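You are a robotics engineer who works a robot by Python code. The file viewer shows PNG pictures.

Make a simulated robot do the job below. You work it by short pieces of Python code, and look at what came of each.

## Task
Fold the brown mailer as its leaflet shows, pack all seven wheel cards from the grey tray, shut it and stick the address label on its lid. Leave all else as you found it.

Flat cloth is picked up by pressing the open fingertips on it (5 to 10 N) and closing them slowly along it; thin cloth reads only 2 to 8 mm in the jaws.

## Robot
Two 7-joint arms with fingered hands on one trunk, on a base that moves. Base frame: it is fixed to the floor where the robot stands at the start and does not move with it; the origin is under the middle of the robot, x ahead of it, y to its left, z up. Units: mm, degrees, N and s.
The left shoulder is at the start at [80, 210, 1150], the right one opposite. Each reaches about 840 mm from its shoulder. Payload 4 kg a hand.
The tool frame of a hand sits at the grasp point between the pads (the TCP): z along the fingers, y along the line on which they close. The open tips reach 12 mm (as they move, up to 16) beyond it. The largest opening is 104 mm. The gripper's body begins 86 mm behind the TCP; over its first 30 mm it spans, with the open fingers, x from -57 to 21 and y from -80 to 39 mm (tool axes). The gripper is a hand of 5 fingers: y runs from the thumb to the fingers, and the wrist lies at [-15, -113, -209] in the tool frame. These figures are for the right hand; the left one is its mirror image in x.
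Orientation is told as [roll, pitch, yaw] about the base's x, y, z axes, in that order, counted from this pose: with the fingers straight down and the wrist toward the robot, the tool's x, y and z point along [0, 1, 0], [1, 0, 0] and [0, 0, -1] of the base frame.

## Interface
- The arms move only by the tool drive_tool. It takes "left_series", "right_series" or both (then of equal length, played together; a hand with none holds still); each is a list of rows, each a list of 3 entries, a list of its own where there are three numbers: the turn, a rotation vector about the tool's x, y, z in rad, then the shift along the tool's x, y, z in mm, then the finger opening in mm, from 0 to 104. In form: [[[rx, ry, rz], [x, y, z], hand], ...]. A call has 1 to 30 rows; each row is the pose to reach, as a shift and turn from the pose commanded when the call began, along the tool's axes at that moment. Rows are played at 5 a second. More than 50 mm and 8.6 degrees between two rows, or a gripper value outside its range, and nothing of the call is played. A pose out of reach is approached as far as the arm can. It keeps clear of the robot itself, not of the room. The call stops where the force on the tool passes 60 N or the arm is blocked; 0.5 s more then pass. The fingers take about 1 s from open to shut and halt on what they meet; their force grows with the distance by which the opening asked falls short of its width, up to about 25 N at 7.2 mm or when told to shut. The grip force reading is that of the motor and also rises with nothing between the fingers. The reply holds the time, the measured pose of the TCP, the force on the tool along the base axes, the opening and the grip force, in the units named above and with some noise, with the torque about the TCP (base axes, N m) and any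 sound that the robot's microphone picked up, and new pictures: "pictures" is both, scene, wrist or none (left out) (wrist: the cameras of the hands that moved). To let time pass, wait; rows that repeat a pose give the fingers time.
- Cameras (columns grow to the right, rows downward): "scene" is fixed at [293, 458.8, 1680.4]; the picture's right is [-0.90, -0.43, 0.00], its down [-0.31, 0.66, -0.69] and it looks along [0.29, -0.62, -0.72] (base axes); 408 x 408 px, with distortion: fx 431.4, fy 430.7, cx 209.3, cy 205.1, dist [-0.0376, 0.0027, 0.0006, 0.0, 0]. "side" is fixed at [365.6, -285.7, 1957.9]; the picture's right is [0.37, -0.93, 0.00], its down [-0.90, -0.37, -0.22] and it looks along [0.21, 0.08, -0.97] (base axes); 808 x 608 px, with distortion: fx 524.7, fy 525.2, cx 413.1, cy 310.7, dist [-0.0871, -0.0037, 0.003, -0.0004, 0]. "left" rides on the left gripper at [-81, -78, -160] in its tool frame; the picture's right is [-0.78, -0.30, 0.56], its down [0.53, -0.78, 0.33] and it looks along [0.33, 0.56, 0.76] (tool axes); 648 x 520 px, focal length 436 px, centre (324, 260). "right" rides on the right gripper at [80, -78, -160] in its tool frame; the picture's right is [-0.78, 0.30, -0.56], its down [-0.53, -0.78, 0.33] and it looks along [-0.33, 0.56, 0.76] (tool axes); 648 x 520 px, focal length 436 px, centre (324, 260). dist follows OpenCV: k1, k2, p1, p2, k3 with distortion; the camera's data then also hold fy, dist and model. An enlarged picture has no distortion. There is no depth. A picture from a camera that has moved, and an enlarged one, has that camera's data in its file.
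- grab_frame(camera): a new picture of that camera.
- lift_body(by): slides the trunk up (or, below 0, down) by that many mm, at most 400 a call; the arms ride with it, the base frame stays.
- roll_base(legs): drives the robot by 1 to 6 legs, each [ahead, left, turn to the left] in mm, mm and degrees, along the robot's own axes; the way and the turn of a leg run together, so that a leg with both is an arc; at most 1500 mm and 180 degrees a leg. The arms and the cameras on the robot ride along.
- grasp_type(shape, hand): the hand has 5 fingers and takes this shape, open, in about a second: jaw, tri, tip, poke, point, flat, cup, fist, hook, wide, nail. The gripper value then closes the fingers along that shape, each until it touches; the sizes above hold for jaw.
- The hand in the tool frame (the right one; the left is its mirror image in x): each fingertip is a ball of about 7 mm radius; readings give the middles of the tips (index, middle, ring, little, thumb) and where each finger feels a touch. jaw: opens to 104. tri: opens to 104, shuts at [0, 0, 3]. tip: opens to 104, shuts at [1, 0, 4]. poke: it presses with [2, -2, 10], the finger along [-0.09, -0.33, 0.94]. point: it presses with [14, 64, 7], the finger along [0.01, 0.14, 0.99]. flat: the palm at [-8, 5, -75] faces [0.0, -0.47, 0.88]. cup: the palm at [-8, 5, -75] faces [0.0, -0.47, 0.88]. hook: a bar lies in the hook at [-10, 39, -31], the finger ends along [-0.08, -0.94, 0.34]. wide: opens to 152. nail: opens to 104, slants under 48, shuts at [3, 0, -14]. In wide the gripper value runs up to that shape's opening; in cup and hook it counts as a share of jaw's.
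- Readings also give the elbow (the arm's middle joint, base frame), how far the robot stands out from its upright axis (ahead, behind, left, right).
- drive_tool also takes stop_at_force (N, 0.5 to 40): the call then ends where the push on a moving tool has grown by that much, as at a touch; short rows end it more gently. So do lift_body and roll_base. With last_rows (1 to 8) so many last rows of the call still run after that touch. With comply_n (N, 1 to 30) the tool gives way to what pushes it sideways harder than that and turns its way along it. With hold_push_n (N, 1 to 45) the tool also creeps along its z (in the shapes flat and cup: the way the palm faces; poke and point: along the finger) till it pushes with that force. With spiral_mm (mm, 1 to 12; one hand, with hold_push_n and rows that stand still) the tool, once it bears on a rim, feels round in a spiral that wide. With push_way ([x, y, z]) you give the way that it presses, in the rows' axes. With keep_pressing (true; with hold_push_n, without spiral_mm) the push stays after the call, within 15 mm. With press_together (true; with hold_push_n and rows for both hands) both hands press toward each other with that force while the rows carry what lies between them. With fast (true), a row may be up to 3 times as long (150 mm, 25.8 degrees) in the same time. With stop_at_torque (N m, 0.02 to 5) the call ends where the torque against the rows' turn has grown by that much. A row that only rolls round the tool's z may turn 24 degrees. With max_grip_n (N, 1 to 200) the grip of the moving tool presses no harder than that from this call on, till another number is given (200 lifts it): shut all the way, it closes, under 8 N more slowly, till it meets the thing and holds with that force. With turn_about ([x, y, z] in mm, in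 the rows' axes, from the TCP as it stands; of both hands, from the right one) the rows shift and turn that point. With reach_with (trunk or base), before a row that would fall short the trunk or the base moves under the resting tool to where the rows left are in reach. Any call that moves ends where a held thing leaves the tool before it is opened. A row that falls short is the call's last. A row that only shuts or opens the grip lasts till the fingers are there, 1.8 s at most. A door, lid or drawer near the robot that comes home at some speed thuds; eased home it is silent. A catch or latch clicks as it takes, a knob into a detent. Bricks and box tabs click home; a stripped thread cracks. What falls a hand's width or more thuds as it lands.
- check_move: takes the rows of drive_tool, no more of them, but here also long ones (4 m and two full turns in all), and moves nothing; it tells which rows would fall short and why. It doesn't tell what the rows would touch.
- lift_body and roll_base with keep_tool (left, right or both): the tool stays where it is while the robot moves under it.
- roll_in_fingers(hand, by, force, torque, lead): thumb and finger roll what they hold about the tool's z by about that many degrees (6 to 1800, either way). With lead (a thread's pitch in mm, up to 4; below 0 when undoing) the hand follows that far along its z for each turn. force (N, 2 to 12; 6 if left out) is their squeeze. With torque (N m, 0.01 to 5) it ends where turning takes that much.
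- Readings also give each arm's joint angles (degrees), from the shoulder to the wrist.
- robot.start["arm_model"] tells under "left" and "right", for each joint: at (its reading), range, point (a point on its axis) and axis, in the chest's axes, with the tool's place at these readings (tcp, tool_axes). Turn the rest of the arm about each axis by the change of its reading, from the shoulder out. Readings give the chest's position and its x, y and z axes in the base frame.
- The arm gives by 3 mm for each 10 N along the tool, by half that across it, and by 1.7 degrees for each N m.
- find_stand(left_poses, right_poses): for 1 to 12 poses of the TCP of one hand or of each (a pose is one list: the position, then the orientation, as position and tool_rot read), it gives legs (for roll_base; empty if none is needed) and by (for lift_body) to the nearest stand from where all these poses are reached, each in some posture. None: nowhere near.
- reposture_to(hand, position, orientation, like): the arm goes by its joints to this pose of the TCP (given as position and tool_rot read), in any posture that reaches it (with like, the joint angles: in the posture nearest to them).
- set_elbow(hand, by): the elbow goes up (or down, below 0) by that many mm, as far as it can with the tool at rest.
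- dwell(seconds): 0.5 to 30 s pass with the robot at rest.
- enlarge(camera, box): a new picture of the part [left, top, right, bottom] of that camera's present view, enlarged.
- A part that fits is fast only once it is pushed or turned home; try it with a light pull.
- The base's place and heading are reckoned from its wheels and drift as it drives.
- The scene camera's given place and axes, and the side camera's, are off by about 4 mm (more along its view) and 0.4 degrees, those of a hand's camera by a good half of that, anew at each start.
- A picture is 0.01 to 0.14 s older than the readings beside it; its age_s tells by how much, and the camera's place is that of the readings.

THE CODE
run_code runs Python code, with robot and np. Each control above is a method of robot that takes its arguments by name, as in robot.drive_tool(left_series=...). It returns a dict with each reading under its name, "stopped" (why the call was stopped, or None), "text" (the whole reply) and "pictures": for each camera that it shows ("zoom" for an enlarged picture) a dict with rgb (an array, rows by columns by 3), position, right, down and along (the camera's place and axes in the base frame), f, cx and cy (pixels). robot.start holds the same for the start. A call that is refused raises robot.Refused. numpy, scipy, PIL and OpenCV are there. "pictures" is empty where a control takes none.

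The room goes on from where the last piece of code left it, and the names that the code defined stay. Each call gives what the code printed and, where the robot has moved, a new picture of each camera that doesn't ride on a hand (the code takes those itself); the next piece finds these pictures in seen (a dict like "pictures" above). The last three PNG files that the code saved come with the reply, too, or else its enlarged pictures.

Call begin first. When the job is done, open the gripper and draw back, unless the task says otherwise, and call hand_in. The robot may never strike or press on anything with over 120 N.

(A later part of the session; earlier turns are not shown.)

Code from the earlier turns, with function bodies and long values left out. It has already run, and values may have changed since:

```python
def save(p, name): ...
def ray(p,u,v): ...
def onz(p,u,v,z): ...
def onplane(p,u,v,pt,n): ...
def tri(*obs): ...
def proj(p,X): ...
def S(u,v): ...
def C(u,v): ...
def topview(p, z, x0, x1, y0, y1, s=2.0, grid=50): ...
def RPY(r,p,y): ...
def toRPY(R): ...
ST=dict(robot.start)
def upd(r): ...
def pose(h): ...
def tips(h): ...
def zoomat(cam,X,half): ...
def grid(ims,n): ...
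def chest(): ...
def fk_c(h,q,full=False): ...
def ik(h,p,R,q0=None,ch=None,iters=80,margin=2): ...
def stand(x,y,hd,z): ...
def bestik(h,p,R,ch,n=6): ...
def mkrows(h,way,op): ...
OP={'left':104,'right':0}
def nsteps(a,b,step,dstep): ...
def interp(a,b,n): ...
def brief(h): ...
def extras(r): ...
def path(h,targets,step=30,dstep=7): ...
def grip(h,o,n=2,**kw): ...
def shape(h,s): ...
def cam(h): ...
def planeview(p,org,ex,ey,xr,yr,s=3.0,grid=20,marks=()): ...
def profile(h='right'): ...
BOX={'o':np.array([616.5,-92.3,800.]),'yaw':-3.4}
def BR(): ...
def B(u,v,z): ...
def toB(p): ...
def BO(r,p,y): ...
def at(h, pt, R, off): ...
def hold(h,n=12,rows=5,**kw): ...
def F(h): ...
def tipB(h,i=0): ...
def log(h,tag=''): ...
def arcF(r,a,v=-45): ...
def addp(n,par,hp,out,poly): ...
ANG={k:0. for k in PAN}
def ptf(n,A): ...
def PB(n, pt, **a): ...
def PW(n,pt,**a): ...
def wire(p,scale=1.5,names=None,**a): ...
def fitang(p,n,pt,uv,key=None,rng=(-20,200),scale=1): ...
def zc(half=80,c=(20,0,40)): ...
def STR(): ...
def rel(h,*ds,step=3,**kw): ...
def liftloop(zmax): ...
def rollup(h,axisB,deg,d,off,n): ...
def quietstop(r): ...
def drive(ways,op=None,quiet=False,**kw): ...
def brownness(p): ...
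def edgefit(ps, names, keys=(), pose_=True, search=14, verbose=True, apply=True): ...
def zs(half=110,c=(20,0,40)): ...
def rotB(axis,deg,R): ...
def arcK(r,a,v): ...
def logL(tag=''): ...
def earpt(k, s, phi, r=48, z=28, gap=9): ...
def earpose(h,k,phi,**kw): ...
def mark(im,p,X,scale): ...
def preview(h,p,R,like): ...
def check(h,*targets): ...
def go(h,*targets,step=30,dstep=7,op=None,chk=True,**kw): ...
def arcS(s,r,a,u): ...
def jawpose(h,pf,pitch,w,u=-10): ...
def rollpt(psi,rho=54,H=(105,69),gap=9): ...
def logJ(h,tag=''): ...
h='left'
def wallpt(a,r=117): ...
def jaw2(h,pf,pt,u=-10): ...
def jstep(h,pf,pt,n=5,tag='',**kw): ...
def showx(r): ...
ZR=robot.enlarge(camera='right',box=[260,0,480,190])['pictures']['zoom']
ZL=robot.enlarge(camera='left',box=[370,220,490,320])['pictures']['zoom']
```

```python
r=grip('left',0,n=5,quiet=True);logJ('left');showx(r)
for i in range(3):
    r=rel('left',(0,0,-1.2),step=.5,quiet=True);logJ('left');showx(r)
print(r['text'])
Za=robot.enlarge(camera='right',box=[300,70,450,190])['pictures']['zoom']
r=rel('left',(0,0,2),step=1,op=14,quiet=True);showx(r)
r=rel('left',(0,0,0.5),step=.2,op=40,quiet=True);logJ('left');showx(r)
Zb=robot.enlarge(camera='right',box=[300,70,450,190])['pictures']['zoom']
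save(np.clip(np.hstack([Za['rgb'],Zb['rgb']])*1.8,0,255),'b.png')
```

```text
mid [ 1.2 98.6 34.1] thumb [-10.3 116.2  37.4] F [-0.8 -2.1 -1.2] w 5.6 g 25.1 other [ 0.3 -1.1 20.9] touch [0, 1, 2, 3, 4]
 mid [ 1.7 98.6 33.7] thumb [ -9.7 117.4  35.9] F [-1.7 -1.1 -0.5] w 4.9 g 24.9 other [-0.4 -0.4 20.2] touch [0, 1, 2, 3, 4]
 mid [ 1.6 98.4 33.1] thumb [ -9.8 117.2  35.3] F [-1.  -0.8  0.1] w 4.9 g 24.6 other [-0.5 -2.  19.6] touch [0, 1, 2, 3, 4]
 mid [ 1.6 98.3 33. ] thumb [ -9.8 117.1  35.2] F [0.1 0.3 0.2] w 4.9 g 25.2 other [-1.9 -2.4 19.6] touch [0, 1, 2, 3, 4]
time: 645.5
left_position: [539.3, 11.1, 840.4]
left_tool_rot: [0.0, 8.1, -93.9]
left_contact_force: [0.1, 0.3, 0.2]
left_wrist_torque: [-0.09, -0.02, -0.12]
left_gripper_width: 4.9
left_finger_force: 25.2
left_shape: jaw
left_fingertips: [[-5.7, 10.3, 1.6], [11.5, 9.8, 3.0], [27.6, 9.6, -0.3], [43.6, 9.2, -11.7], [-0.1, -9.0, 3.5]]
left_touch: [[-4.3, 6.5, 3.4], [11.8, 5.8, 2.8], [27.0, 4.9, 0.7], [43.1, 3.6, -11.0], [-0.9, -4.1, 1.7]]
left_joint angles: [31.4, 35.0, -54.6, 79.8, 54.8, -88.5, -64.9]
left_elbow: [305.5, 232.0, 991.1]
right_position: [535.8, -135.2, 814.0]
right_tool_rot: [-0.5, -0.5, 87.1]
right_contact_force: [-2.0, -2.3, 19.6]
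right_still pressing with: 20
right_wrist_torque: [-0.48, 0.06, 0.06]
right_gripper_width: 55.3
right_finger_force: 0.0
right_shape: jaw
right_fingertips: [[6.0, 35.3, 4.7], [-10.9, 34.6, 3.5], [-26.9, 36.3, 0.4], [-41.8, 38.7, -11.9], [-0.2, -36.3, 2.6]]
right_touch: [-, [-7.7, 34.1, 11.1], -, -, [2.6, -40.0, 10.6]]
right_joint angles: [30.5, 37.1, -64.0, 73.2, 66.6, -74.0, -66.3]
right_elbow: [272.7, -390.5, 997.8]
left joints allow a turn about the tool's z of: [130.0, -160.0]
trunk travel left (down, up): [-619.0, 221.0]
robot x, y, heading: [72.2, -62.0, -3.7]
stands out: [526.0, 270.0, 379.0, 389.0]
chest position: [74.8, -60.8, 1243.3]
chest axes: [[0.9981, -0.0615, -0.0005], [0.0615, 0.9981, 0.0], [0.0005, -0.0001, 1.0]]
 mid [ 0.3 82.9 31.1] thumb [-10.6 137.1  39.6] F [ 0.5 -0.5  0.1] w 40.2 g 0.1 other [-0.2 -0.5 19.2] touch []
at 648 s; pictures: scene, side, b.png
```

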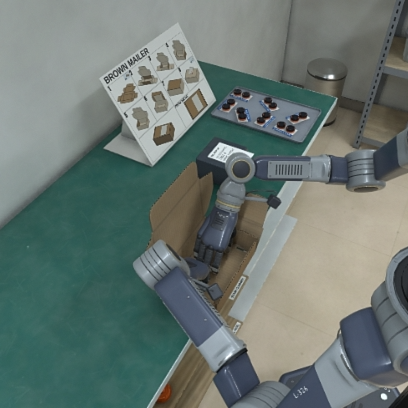

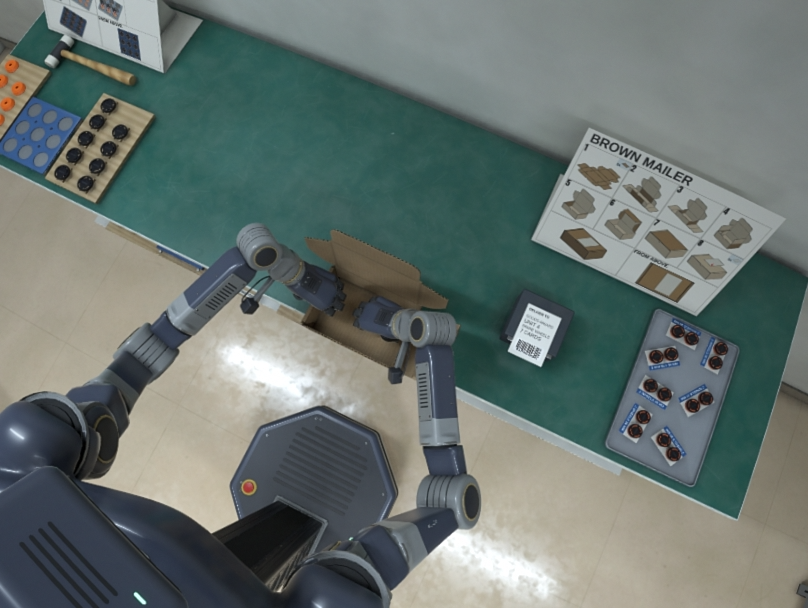

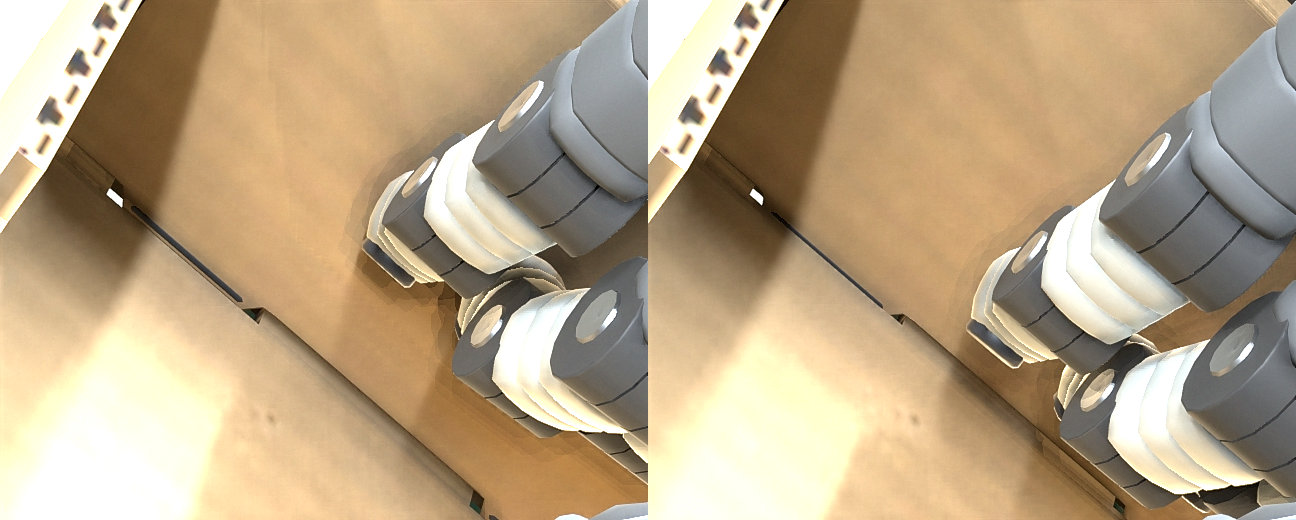

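```python
ANG.update(oL=89,sL=92,iL=89)
rel('left',(0,3,62),step=8,quiet=True,stop_at_force=4)
go(h,jawpose(h,(105.5,90),0,40),quiet=True,step=6)
Za=robot.enlarge(camera='right',box=[300,70,520,250])['pictures']['zoom']
r=go(h,jawpose(h,(105.5,70),0,40),quiet=True,step=1,stop_at_force=3);logJ(h);showx(r)
r=drive({h:[pose(h)]*10},hold_push_n=14,quiet=True);logJ(h);showx(r)
Zb=robot.enlarge(camera='right',box=[300,70,520,250])['pictures']['zoom']
r=rel(h,(0,0,25),step=5,quiet=True);showx(r)
Zc_=robot.enlarge(camera='right',box=[300,70,520,250])['pictures']['zoom']
save(np.clip(grid([Za['rgb'],Zb['rgb'],Zc_['rgb']],2)*1.7,0,255),'b.png')
save(wire(cam('left')),'a.png')
```

```text
STOP: stopped in row 16 (left hand): the force on the tool changed by as much as was asked; the commanded pose now l
  !! heard: click, click
 mid [  0.6 105.   76.9] thumb [-10.6 159.9  77.6] F [-1.1 -0.5  2.9] w 40.6 g 0.0 other [ 1.  -0.9 19.4] touch [1]
   >> ['heard: click, click', "stopped in row 16 (left hand): the force on the tool changed by as much as was asked; the commanded pose now lies on the row's line, as far along as the tool got"]
 mid [  1.4 104.9  76.6] thumb [ -9.8 159.8  76.6] F [-1.2  0.4 14.6] w 40.1 g 0.0 other [ 0.8  0.  18.6] touch [0, 1]
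at 659 s; pictures: scene, side, b.png, a.png
```

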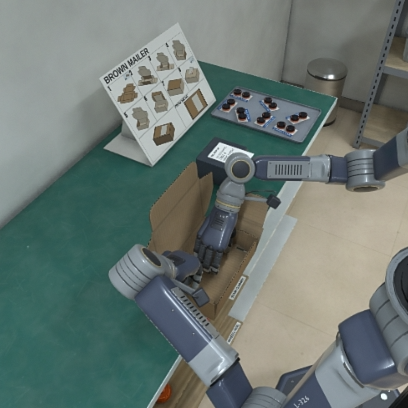

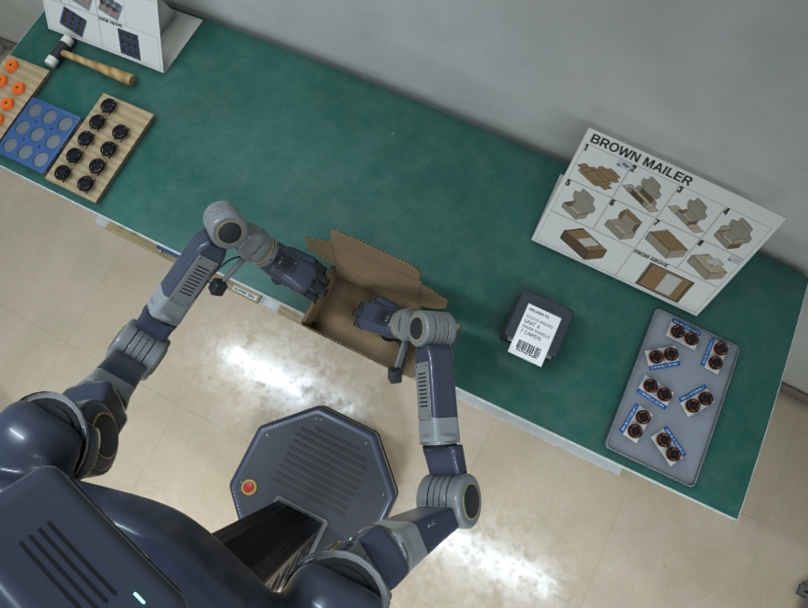

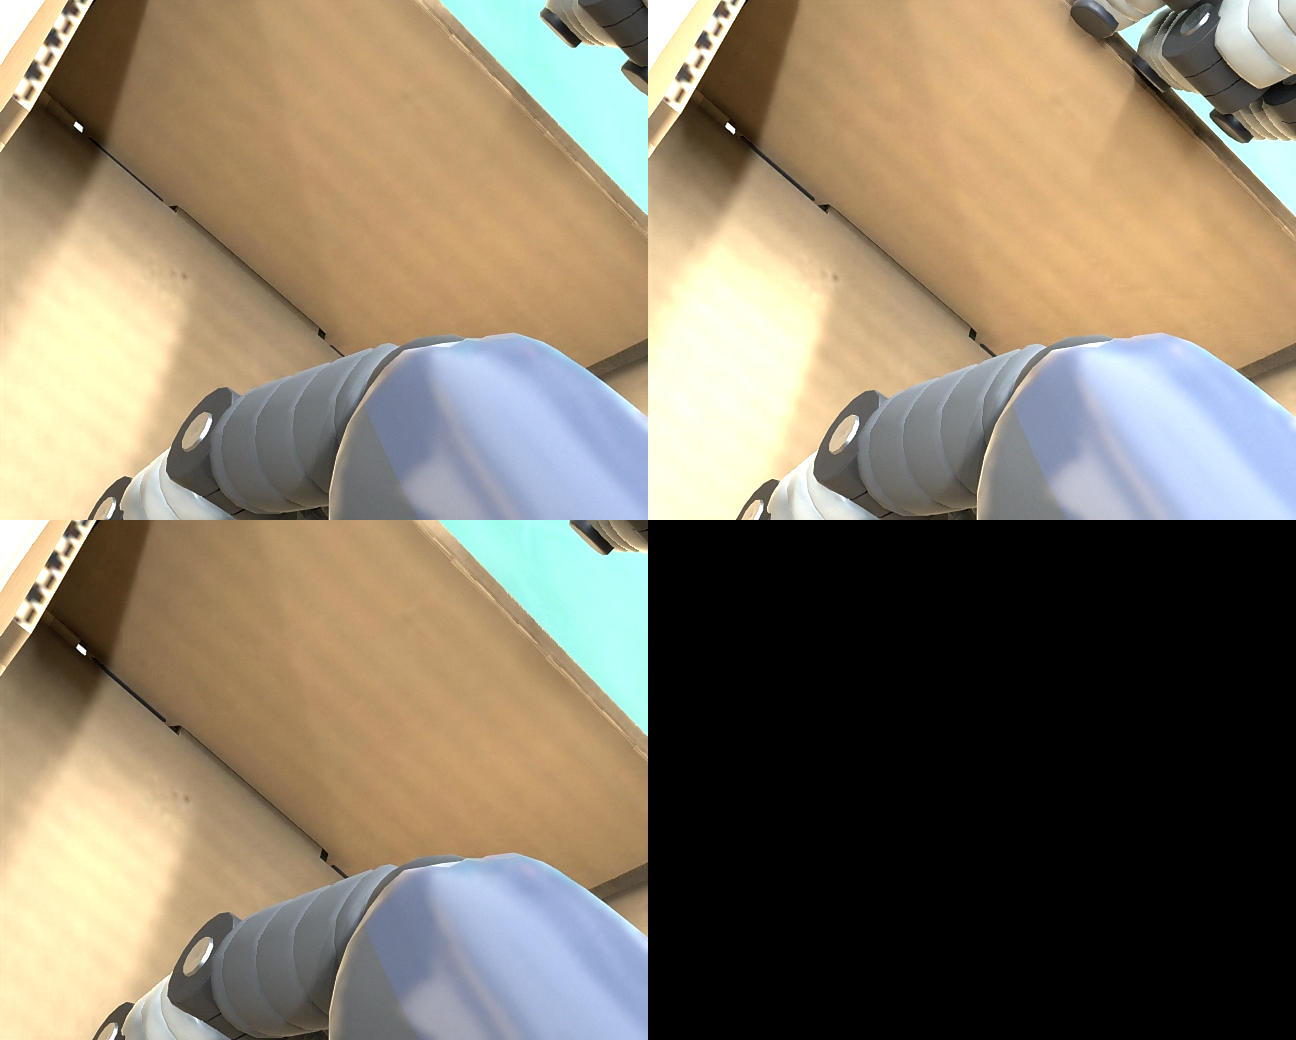

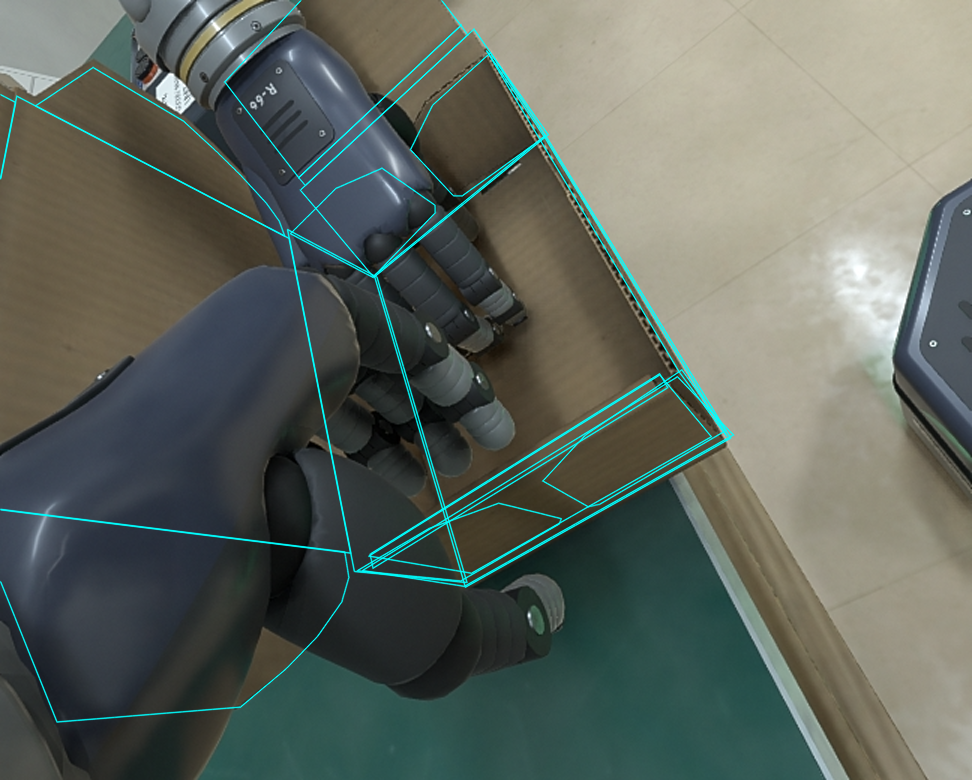

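```python
rel('right',(-3,0,135),step=12,quiet=True)
go('right',(B(-40,-200,180),BO(0,-10,88)),(B(-30,-300,150),BO(0,-20,88)),op=104,quiet=True)
go('left',(B(-8,60,110),BO(0,-1,-90)),(B(-6,38,100),BO(0,-1,-90)),op=56,quiet=True)
go('left',(B(-6,38,16),BO(0,-1,-90)),step=8,quiet=True,stop_at_force=4)
hold('left',20,rows=8,quiet=True);print(brief('left'))
h='right'
go(h,jawpose(h,(225,105),-30,104,u=-16),quiet=True,step=10,stop_at_force=4);logJ(h);print(ST['right_elbow'],ST['right_joint angles'])
save(np.hstack([wire(cam('left'),1.2),wire(cam('right'),1.2)]),'a.png');save(wire(zs(110,(0,-120,40))),'b.png')
```

```text
left: p[539.3 -60.8 814. ] rpy[  0.2  -0.2 -93.4] F[-2.3  0.2 20.7] T[0.54, 0.09, 0.01] w57.7 g0.0 {'left_touch': [[-10.8, 37.6, 12.7], [6.5, 34.5, 12.7], None, None, [-3.1, -41.7, 11.9]]}
 mid [  -4.5 -222.1  105.2] thumb [ -14.4 -326.6   48.9] F [0.2 0.2 0.1] w 94.2 g 0.1 other [-1.7  1.8 18.5] touch []
[231.5, -468.1, 1033.6] [56.7, 46.9, -53.6, 48.3, 99.9, -104.6, -105.1]
at 676 s; pictures: scene, side, a.png, b.png
```

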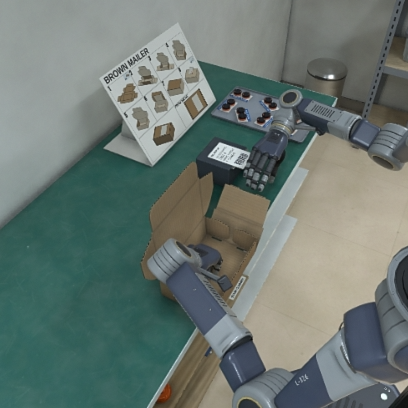

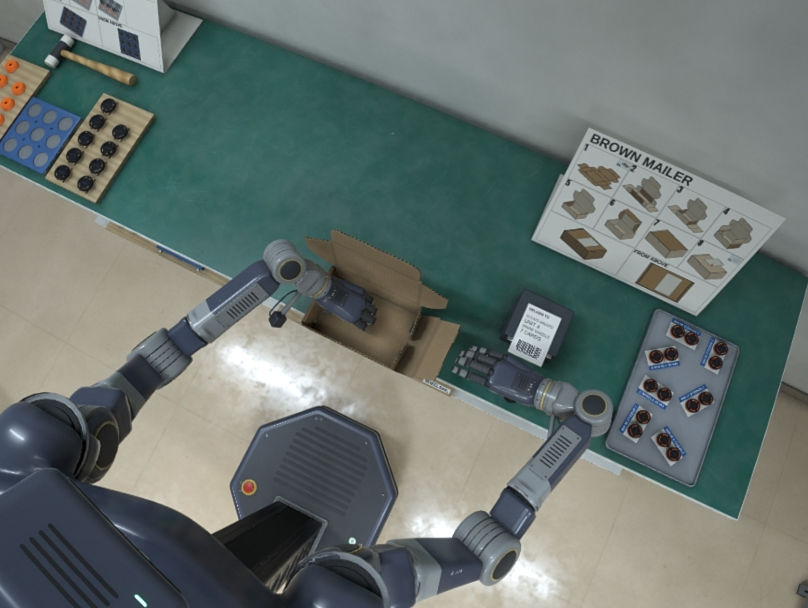

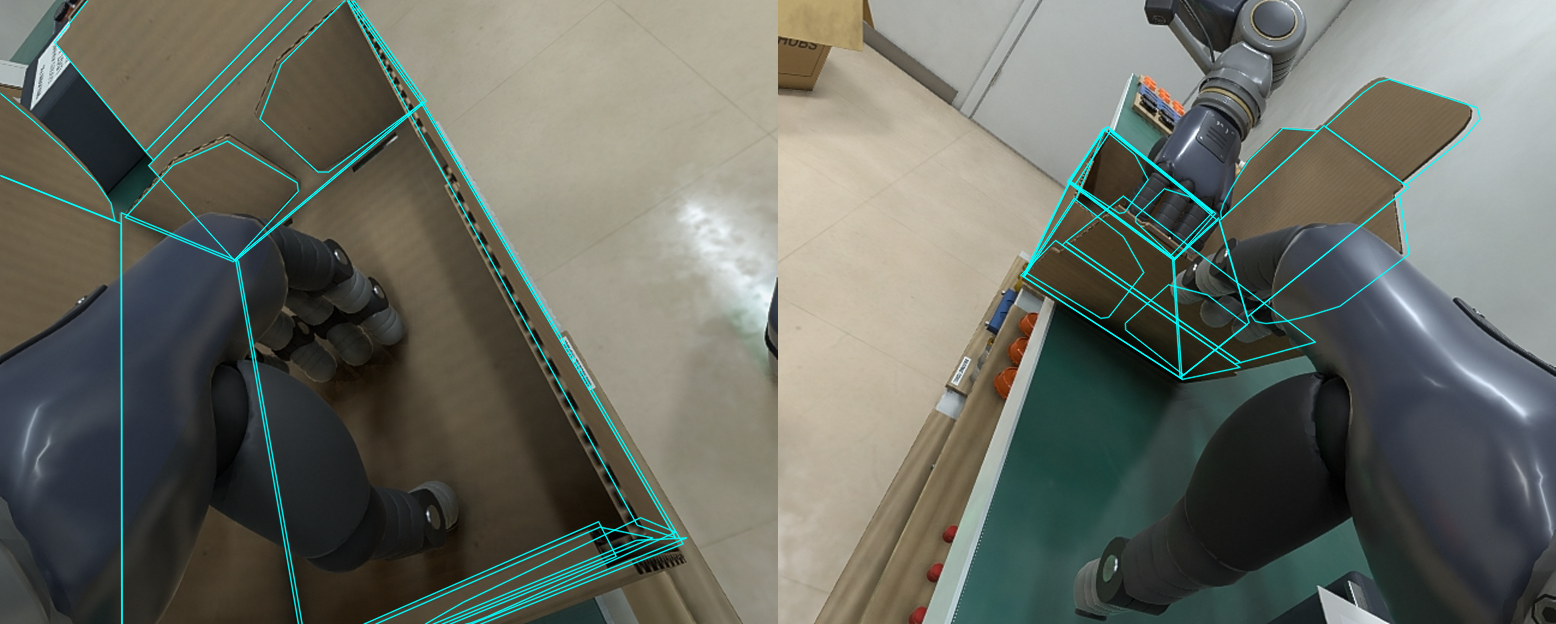

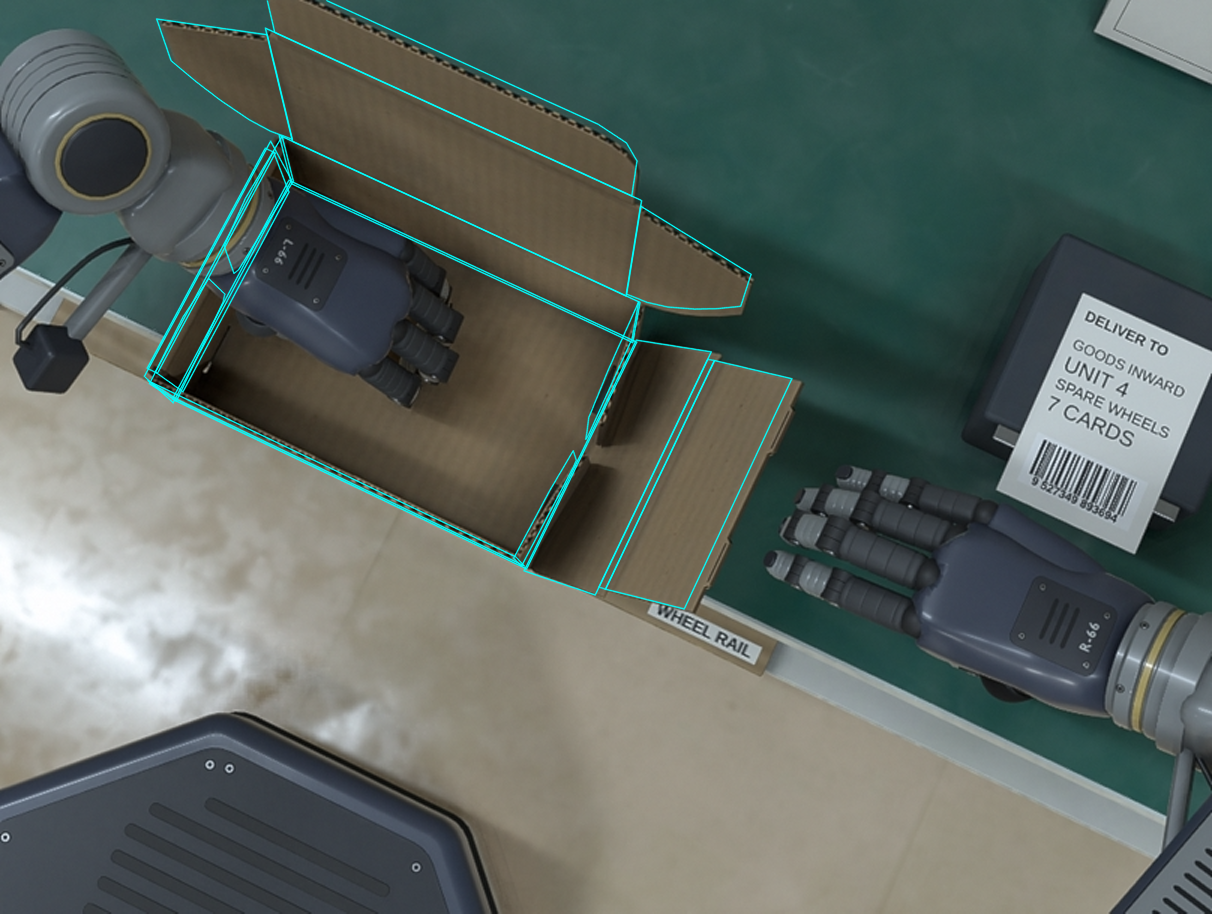

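```python
BOX['o'][:2]=[542,-97.5]
go(h,jawpose(h,(215,87),-36,96,u=-14),quiet=True,step=5,stop_at_force=3);logJ(h)
ok=True
for pf,pt in [(wallpt(45,122),-36),(wallpt(54,120),-36),(wallpt(64),-35),(wallpt(73),-33),(wallpt(82,120),-30),(rollpt(-85),-28),(rollpt(-70),-26),(rollpt(-55),-24)]:
    r=go(h,jawpose(h,pf,pt,96),step=4,quiet=True,stop_at_force=8);logJ(h,np.array(pf))
    if r['stopped']: ok=False;break
if ok:
  OP['right']=95
  for psi,pt in [(-40,(158,74)),(-25,(142,66)),(-10,(129,57)),(5,(122,51)),(20,(119.5,46)),(35,(119,40)),(48,(119,35))]:
    r=jstep(h,rollpt(psi),pt,tag=psi,stop_at_force=10)
    if r['stopped']: break
save(np.hstack([wire(cam('left'),1.2,oR=90,sR=80,iR=58),wire(cam('right'),1.2,oR=90,sR=80,iR=58)]),'a.png')
```

```text
mid [  -2.6 -212.2   88.4] thumb [ -13.2 -310.    21.2] F [ 0.6 -0.8  0.7] w 94.2 g 0.0 other [-2.1  1.9 20.3] touch []
[194.3  85.3] mid [   0.2 -191.    88.8] thumb [  -9.7 -288.5   21. ] F [-0.1  0.4 -0.7] w 94.2 g 0.1 other [-1.3  2.5 20.2] touch []
[178.5  96.1] mid [   0.2 -176.1   97.8] thumb [ -10.2 -273.9   30.6] F [-0.3  0.1  0.1] w 94.2 g 0.1 other [-1.3  1.9 19.6] touch []
[159.3 104.2] mid [   2.4 -155.9  107.4] thumb [  -7.3 -254.7   41.4] F [-0.2  0.6 -0.1] w 94.6 g 0.1 other [-1.1  1.  20.2] touch []
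[142.2 110.9] mid [   0.3 -137.6  113.2] thumb [  -9.7 -239.6   51.3] F [ 0.1 -0.6 -0.6] w 94.5 g 0.1 other [-1.2  0.6 19.9] touch [1]
[124.7 117.8] mid [   2.6 -119.   119. ] thumb [  -8.4 -222.8   62.4] F [ 0.7 -1.2  0.1] w 94.6 g 0.0 other [-1.3  1.5 18.9] touch [1]
[109.3 123.6] mid [  -0.4 -106.4  126.3] thumb [ -10.9 -212.2   73.4] F [ 0.6 -0.2 -0.3] w 94.3 g 0.0 other [-1.8  1.5 18.3] touch [1]
[ 95.  122.8] mid [  1.5 -93.6 122.5] thumb [  -8.2 -200.1   73.2] F [-0.9 -2.1  0.4] w 95.0 g 0.1 other [-0.8 -0.3 19.6] touch [1]
[ 81.4 118.4] mid [ -0.2 -78.  121.5] thumb [  -9.6 -187.7   75.6] F [ 0.1 -1.9 -0.8] w 94.4 g 0.1 other [-0.1  1.1 18.6] touch [1]
-40 mid [  0.8 -71.4 111.9] thumb [ -10.8 -146.3   79.3] F [-0.3 -2.1  0.6] w 80.0 g 0.0 other [-0.7  1.1 19.9] touch [0, 1]
-25 mid [  0.9 -60.3  98.5] thumb [ -10.1 -141.9   65.7] F [-0.5 -1.5  1.8] w 74.4 g 0.0 other [-0.3  1.8 19.3] touch [1]
-10 mid [ -0.3 -54.2  85.2] thumb [ -11.8 -129.6   56.2] F [ 0.6 -1.   1.3] w 68.9 g 0.0 other [-0.8  0.9 18.9] touch [1]
5 mid [  1.2 -49.6  71.7] thumb [  -9.9 -123.1   50.7] F [-1.6  0.4  2.2] w 62.9 g 0.1 other [ 0.6  0.8 18.6] touch [1]
20 mid [  0.8 -52.   60.4] thumb [ -10.1 -120.5   48.7] F [0.3 0.8 1.9] w 55.1 g 0.1 other [-1.1  1.6 18.8] touch [1]
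35 mid [  0.6 -55.8  45.1] thumb [  -9.  -119.2   41.2] F [0.3 0.8 1.1] w 48.9 g 0.1 other [-0.2  1.2 19.3] touch [1]
48 mid [  0.6 -61.4  33.1] thumb [ -10.9 -120.2   34.2] F [0.4 1.1 1.9] w 43.0 g 0.1 other [-0.2  0.5 20.1] touch [0, 1]
at 703 s; pictures: scene, side, a.png
```

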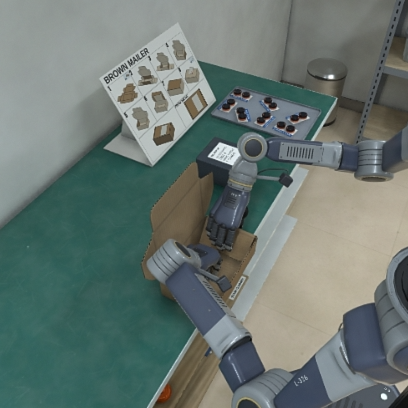

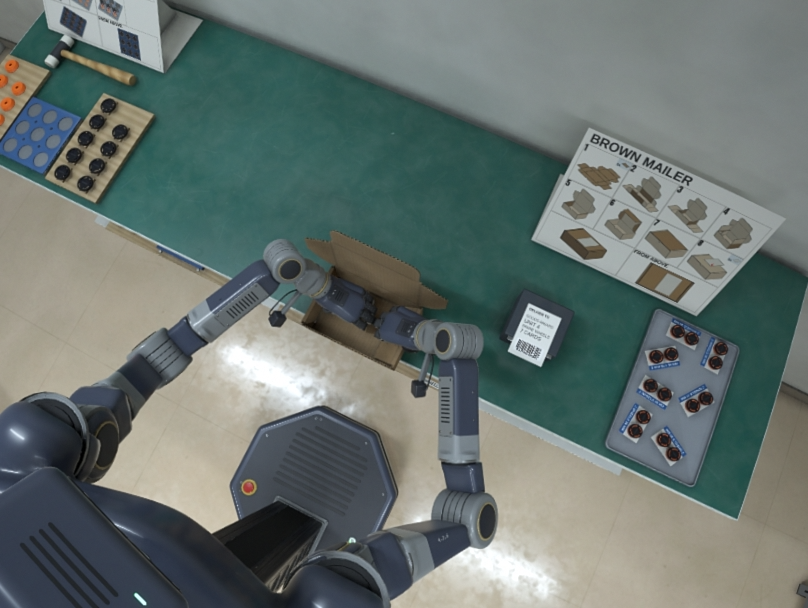

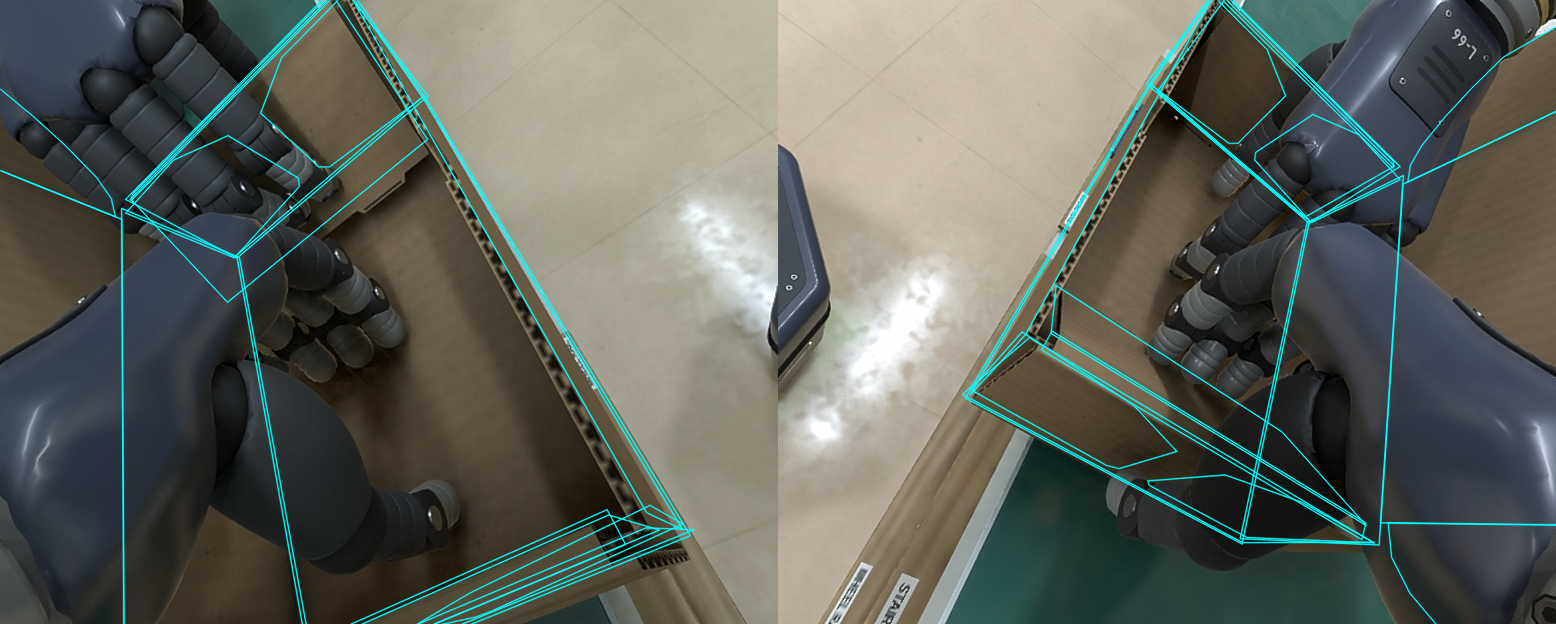

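```python
s=-1
w=OP[h]
for w2 in (36,31,26,21,17,13,9,5,0):
    dz=-2 if w2>28 else (0.5 if w2>20 else 1.5)
    r=rel(h,(0,s*(OP[h]-w2)/2*(1 if w2>12 else .75 if w2>2 else 0),dz),step=.7,op=w2,quiet=True);logJ(h,w2);showx(r)
    for i in range(3):
        f=F(h)
        if f[2]>(2.8 if w2>24 else .8) or abs(f[1])>4.5:
            r=rel(h,(0,np.clip(f[1]*.3,-1,1),np.clip(f[2]*.4+.4,0,2)),step=.5,quiet=True);logJ(h);showx(r)
Za=robot.enlarge(camera='left',box=[130,50,400,250])['pictures']['zoom']
save(np.clip(Za['rgb']*1.7,0,255),'a.png')
```

```text
STOP: stopped in row 6 (right hand): the held thing left the tool; the commanded pose is now the measured one
36 mid [  0.3 -67.3  33.6] thumb [ -10.6 -118.9   34.7] F [0.2 1.3 1.1] w 35.3 g 0.0 other [-0.7  0.4 19.2] touch [0, 1]
   >> ['stopped in row 6 (right hand): the held thing left the tool; the commanded pose is now the measured one']
31 mid [  1.2 -73.   31.2] thumb [ -11.1 -114.7   33.7] F [-0.5  0.5  2.1] w 29.5 g 1.5 other [-0.2  0.2 19.7] touch [0, 1, 4]
26 mid [  1.5 -76.4  32.3] thumb [ -10.3 -115.6   32.7] F [-0.5  1.4  1.8] w 25.7 g 0.7 other [-0.1 -0.5 19.2] touch [0, 1]
21 mid [  0.6 -81.4  31. ] thumb [ -10.4 -114.8   32. ] F [1.1 2.6 0.9] w 22.0 g 5.5 other [-0.   0.2 19. ] touch [0, 1, 2, 4]
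 mid [  1.1 -81.   30.7] thumb [  -9.7 -113.8   32.4] F [0.7 2.3 1.1] w 20.4 g 3.8 other [-0.9  0.4 19.7] touch [0, 1, 2, 4]
 mid [  0.4 -80.1  31.5] thumb [ -10.4 -113.6   32.2] F [ 0.7 -0.4 -0.4] w 20.2 g 2.1 other [-0.2  1.  19.7] touch [0, 1, 4]
17 mid [  0.3 -82.2  33. ] thumb [ -11.3 -114.6   34.8] F [-0.1  3.  -2.9] w 18.9 g 7.6 other [-0.6 -0.  19.4] touch [0, 1, 2, 4]
13 mid [ -0.2 -82.7  33.4] thumb [ -11.2 -113.5   35.6] F [ 0.1  4.9 -3.7] w 17.9 g 14.0 other [-0.1 -1.  19.6] touch [0, 1, 2, 4]
 mid [  0.6 -83.6  33. ] thumb [ -11.1 -113.3   35.6] F [ 0.7  3.1 -4.3] w 17.8 g 13.7 other [-0.8 -0.  20.1] touch [0, 1, 2, 4]
9 mid [  1.  -84.7  34.4] thumb [ -10.7 -114.4   37.1] F [-0.6  4.8 -6.5] w 17.9 g 14.2 other [-1.7 -0.8 20.3] touch [0, 1, 2, 4]
 mid [  1.  -84.7  34.4] thumb [ -10.7 -114.4   37.1] F [-0.   5.6 -6.4] w 17.9 g 14.3 other [-0.5 -1.4 20.3] touch [0, 1, 2, 4]
 mid [  1.  -84.4  34.1] thumb [ -10.8 -114.1   36.8] F [-0.3  1.9 -5.8] w 17.8 g 14.1 other [-1.2  0.6 19.9] touch [0, 1, 2, 4]
5 mid [ -0.1 -84.   35.3] thumb [ -11.8 -113.6   38. ] F [ 1.2  4.4 -5.9] w 17.8 g 14.2 other [-1.2 -0.2 22. ] touch [0, 1, 2, 4]
0 mid [  1.  -83.   35.9] thumb [ -10.7 -112.7   38.6] F [ 0.2  4.5 -6.9] w 17.8 g 13.5 other [-1.  -1.  21.9] touch [0, 1, 2, 4]
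 mid [  1.  -82.7  37.6] thumb [ -10.5 -112.5   38.7] F [ 0.2  2.8 -6.5] w 17.7 g 14.1 other [-0.7 -0.6 21.2] touch [0, 1, 2, 4]
at 720 s; pictures: scene, side, a.png
```

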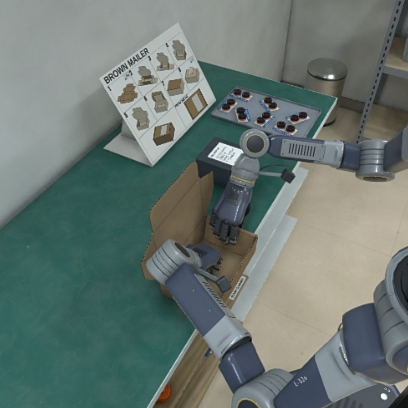

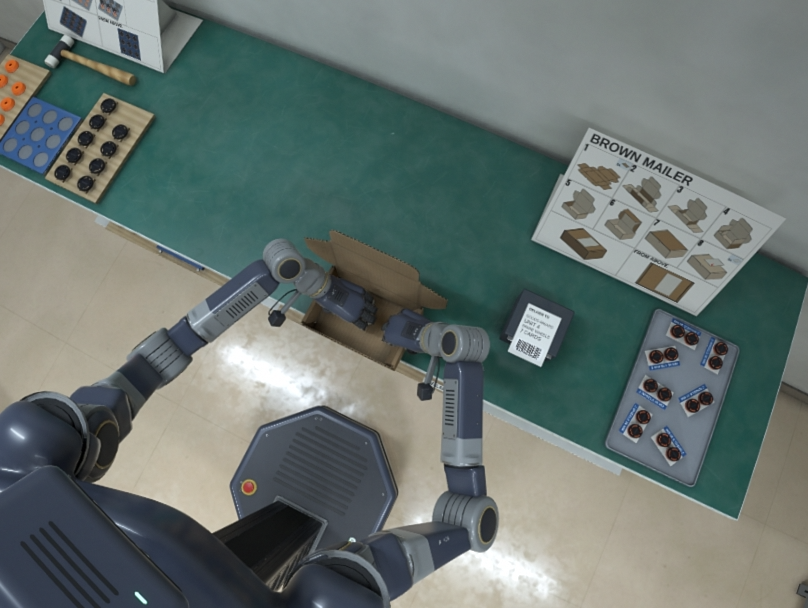

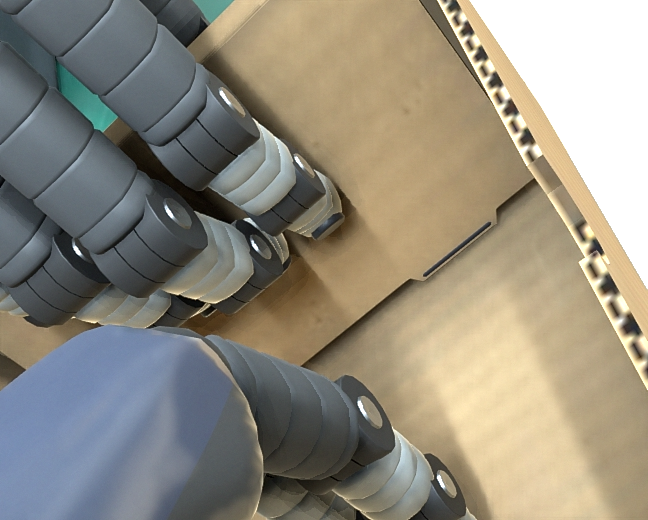

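```python
Zb=robot.enlarge(camera='right',box=[140,220,290,340])['pictures']['zoom']
for i in range(5):
    f=F(h)
    if f[2]<-1.5:
        r=rel(h,(0,np.clip(f[1]*.2,-1,1),np.clip(f[2]*.45,-2.5,0)),step=.7,quiet=True);logJ(h);showx(r)
Zc_=robot.enlarge(camera='right',box=[140,220,290,340])['pictures']['zoom']
Za=robot.enlarge(camera='left',box=[130,50,400,250])['pictures']['zoom']
save(np.clip(np.hstack([Zb['rgb'],Zc_['rgb']])*1.4,0,255),'a.png');save(np.clip(Za['rgb']*1.7,0,255),'b.png');save(zs(30,(-45,-100,60)),'c.png')
print(toB(onz(Za,425,280,803)),toB(onz(Za,495,225,803)))
```

```text
mid [ -0.5 -85.3  36.4] thumb [ -11.5 -115.4   36.1] F [-1.6  1.2 -6.5] w 17.4 g 14.1 other [ 0.4 -0.5 20.9] touch [0, 1, 2, 4]
 mid [  0.4 -83.4  37.3] thumb [ -10.6 -113.5   36.9] F [-1.   1.9 -4.7] w 17.4 g 14.5 other [-0.4 -0.7 20.7] touch [0, 1, 2, 4]
 mid [ -0.1 -85.1  34.1] thumb [ -11.1 -115.3   33.7] F [-0.3  0.2  1.2] w 17.4 g 14.0 other [ 0.1  0.  18.9] touch [0, 1, 2, 4]
[-21.8 -80.7   0. ] [-43.9 -80.1   0. ]
at 723 s; pictures: scene, side, a.png, b.png, c.png
```

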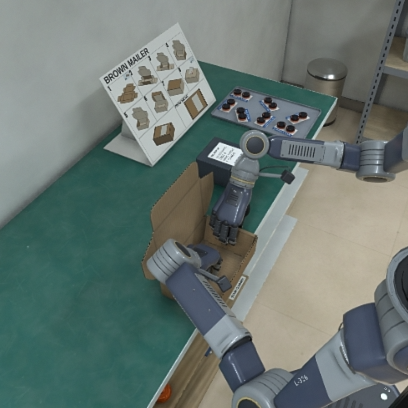

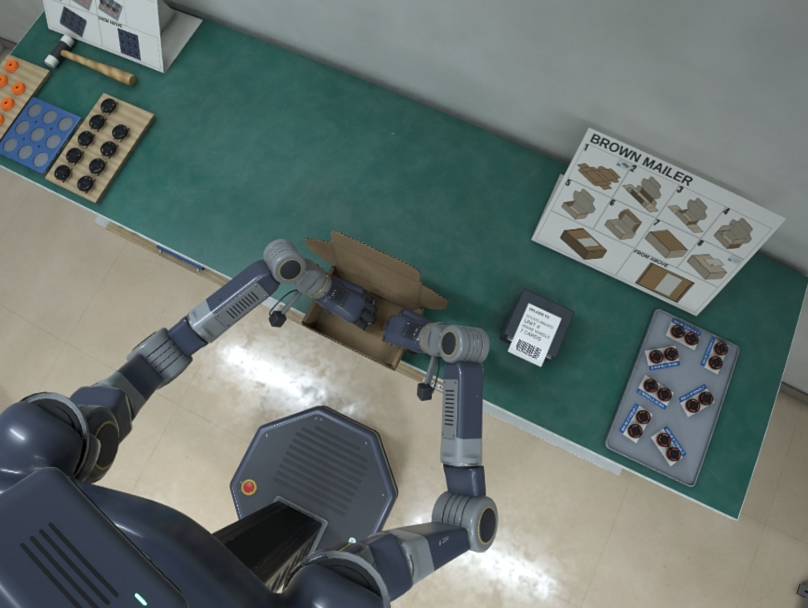

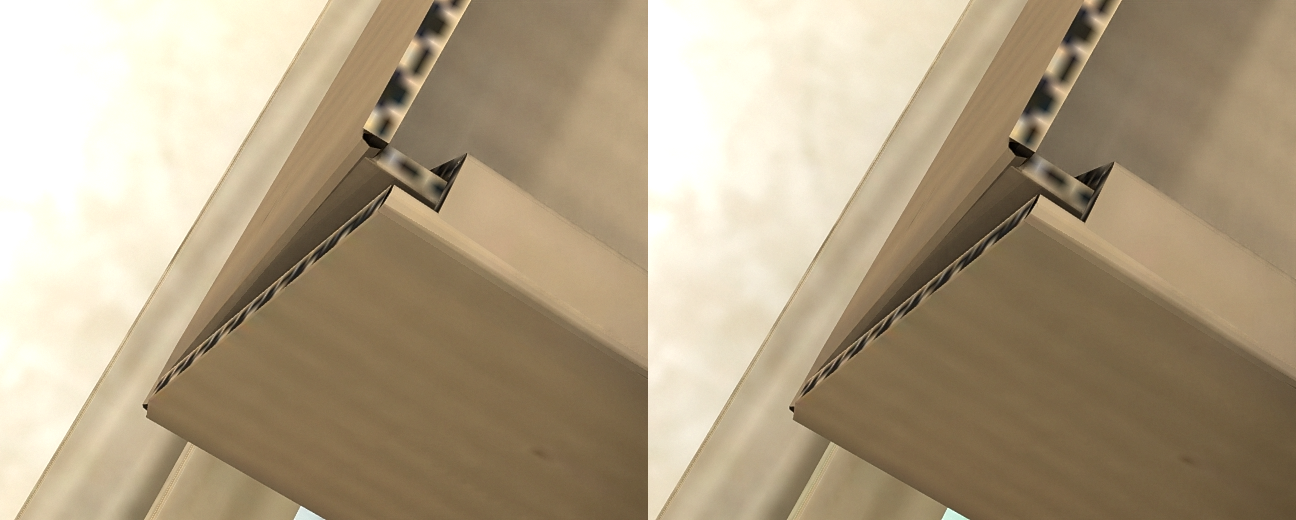

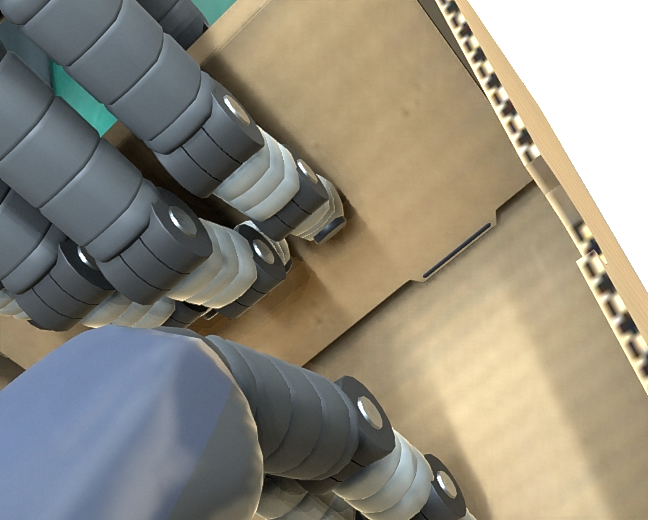

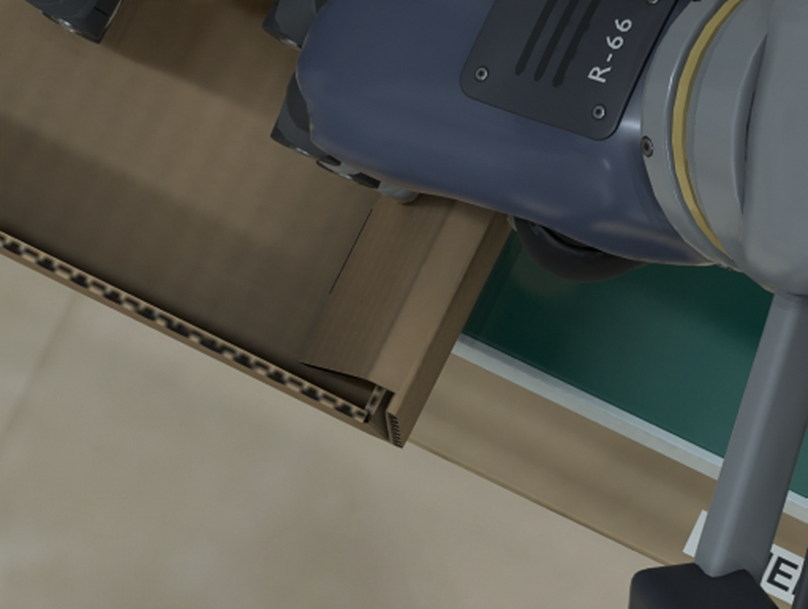

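```python
r=rel(h,(0,3,0),step=.8,op=28,quiet=True,max_grip_n=200);logJ(h)
P,w=jaw2(h,(74,21),(117.5,24));go(h,P,step=2,quiet=True);logJ(h)
for w2 in (22,17,13,9,5,0):
    T=toB(tips(h));dv=np.clip(-115.5-(T[4][1]+(ST[h+'_gripper_width']-w2)/2*(1 if w2>3 else 0)),-2.5,1)
    r=rel(h,(0,dv,.7),step=.6,op=w2,quiet=True);logJ(h,w2);showx(r)
    for i in range(4):
        f=F(h)
        if f[2]>1.2 or f[2]<-3 or abs(f[1])>4.5:
            r=rel(h,(0,np.clip(f[1]*.3,-1,1),np.clip(f[2]*.35+.3,-1,2)),step=.5,quiet=True);logJ(h);showx(r)
Za=robot.enlarge(camera='left',box=[130,50,400,250])['pictures']['zoom']
save(np.clip(Za['rgb']*1.7,0,255),'a.png')
```

```text
mid [ -0.4 -75.   35.4] thumb [ -10.9 -116.2   35.3] F [-0.8  1.1  0.6] w 28.0 g 0.1 other [ 0.4 -0.9 19. ] touch [0, 1]
 mid [  1.9 -74.5  19.3] thumb [  -8.7 -115.2   22.1] F [-0.2 -2.1  2.2] w 28.1 g 0.1 other [ 0.5 -0.3 19.3] touch [0, 1, 4]
22 mid [  0.3 -78.1  21. ] thumb [ -10.3 -113.8   22.6] F [ 0.9 -0.9  0.4] w 23.0 g 6.3 other [-0.1 -0.  19.2] touch [0, 1, 2, 4]
17 mid [  1.2 -82.8  20.3] thumb [ -10.3 -114.4   24.6] F [ 0.1 -1.  -0.6] w 20.4 g 12.0 other [ 0.3 -0.5 18.9] touch [0, 1, 2, 4]
13 mid [  0.8 -89.   22.1] thumb [ -10.8 -115.5   25.5] F [ 0.5 -1.8 -1.5] w 16.1 g 11.2 other [ 0.9 -0.  18.6] touch [0, 1, 2, 4]
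  !! heard: click, click, click, click
9 mid [  2.1 -92.4  21. ] thumb [  -9.2 -113.6   23.2] F [-0.4 -1.5 -2. ] w 10.6 g 8.2 other [-0.9  1.1 19.4] touch [0, 1, 2, 4]
   >> ['heard: click, click, click, click']
5 mid [  1.3 -93.4  22. ] thumb [  -8.7 -114.    24.6] F [ 0.5  3.7 -3.2] w 8.4 g 11.9 other [-0.3 -0.4 19.8] touch [0, 1, 2, 3, 4]
 mid [  1.3 -93.3  21.7] thumb [  -8.6 -113.9   24.3] F [-1.   3.8 -2.1] w 9.0 g 13.3 other [-0.3 -0.3 19.1] touch [0, 1, 2, 3, 4]
0 mid [  2.2 -94.7  22.4] thumb [  -9.6 -112.8   24.1] F [ 1.5  3.9 -1.9] w 6.8 g 25.3 other [ 0.4 -1.2 19.6] touch [0, 1, 2, 3, 4]
at 735 s; pictures: scene, side, a.png
```

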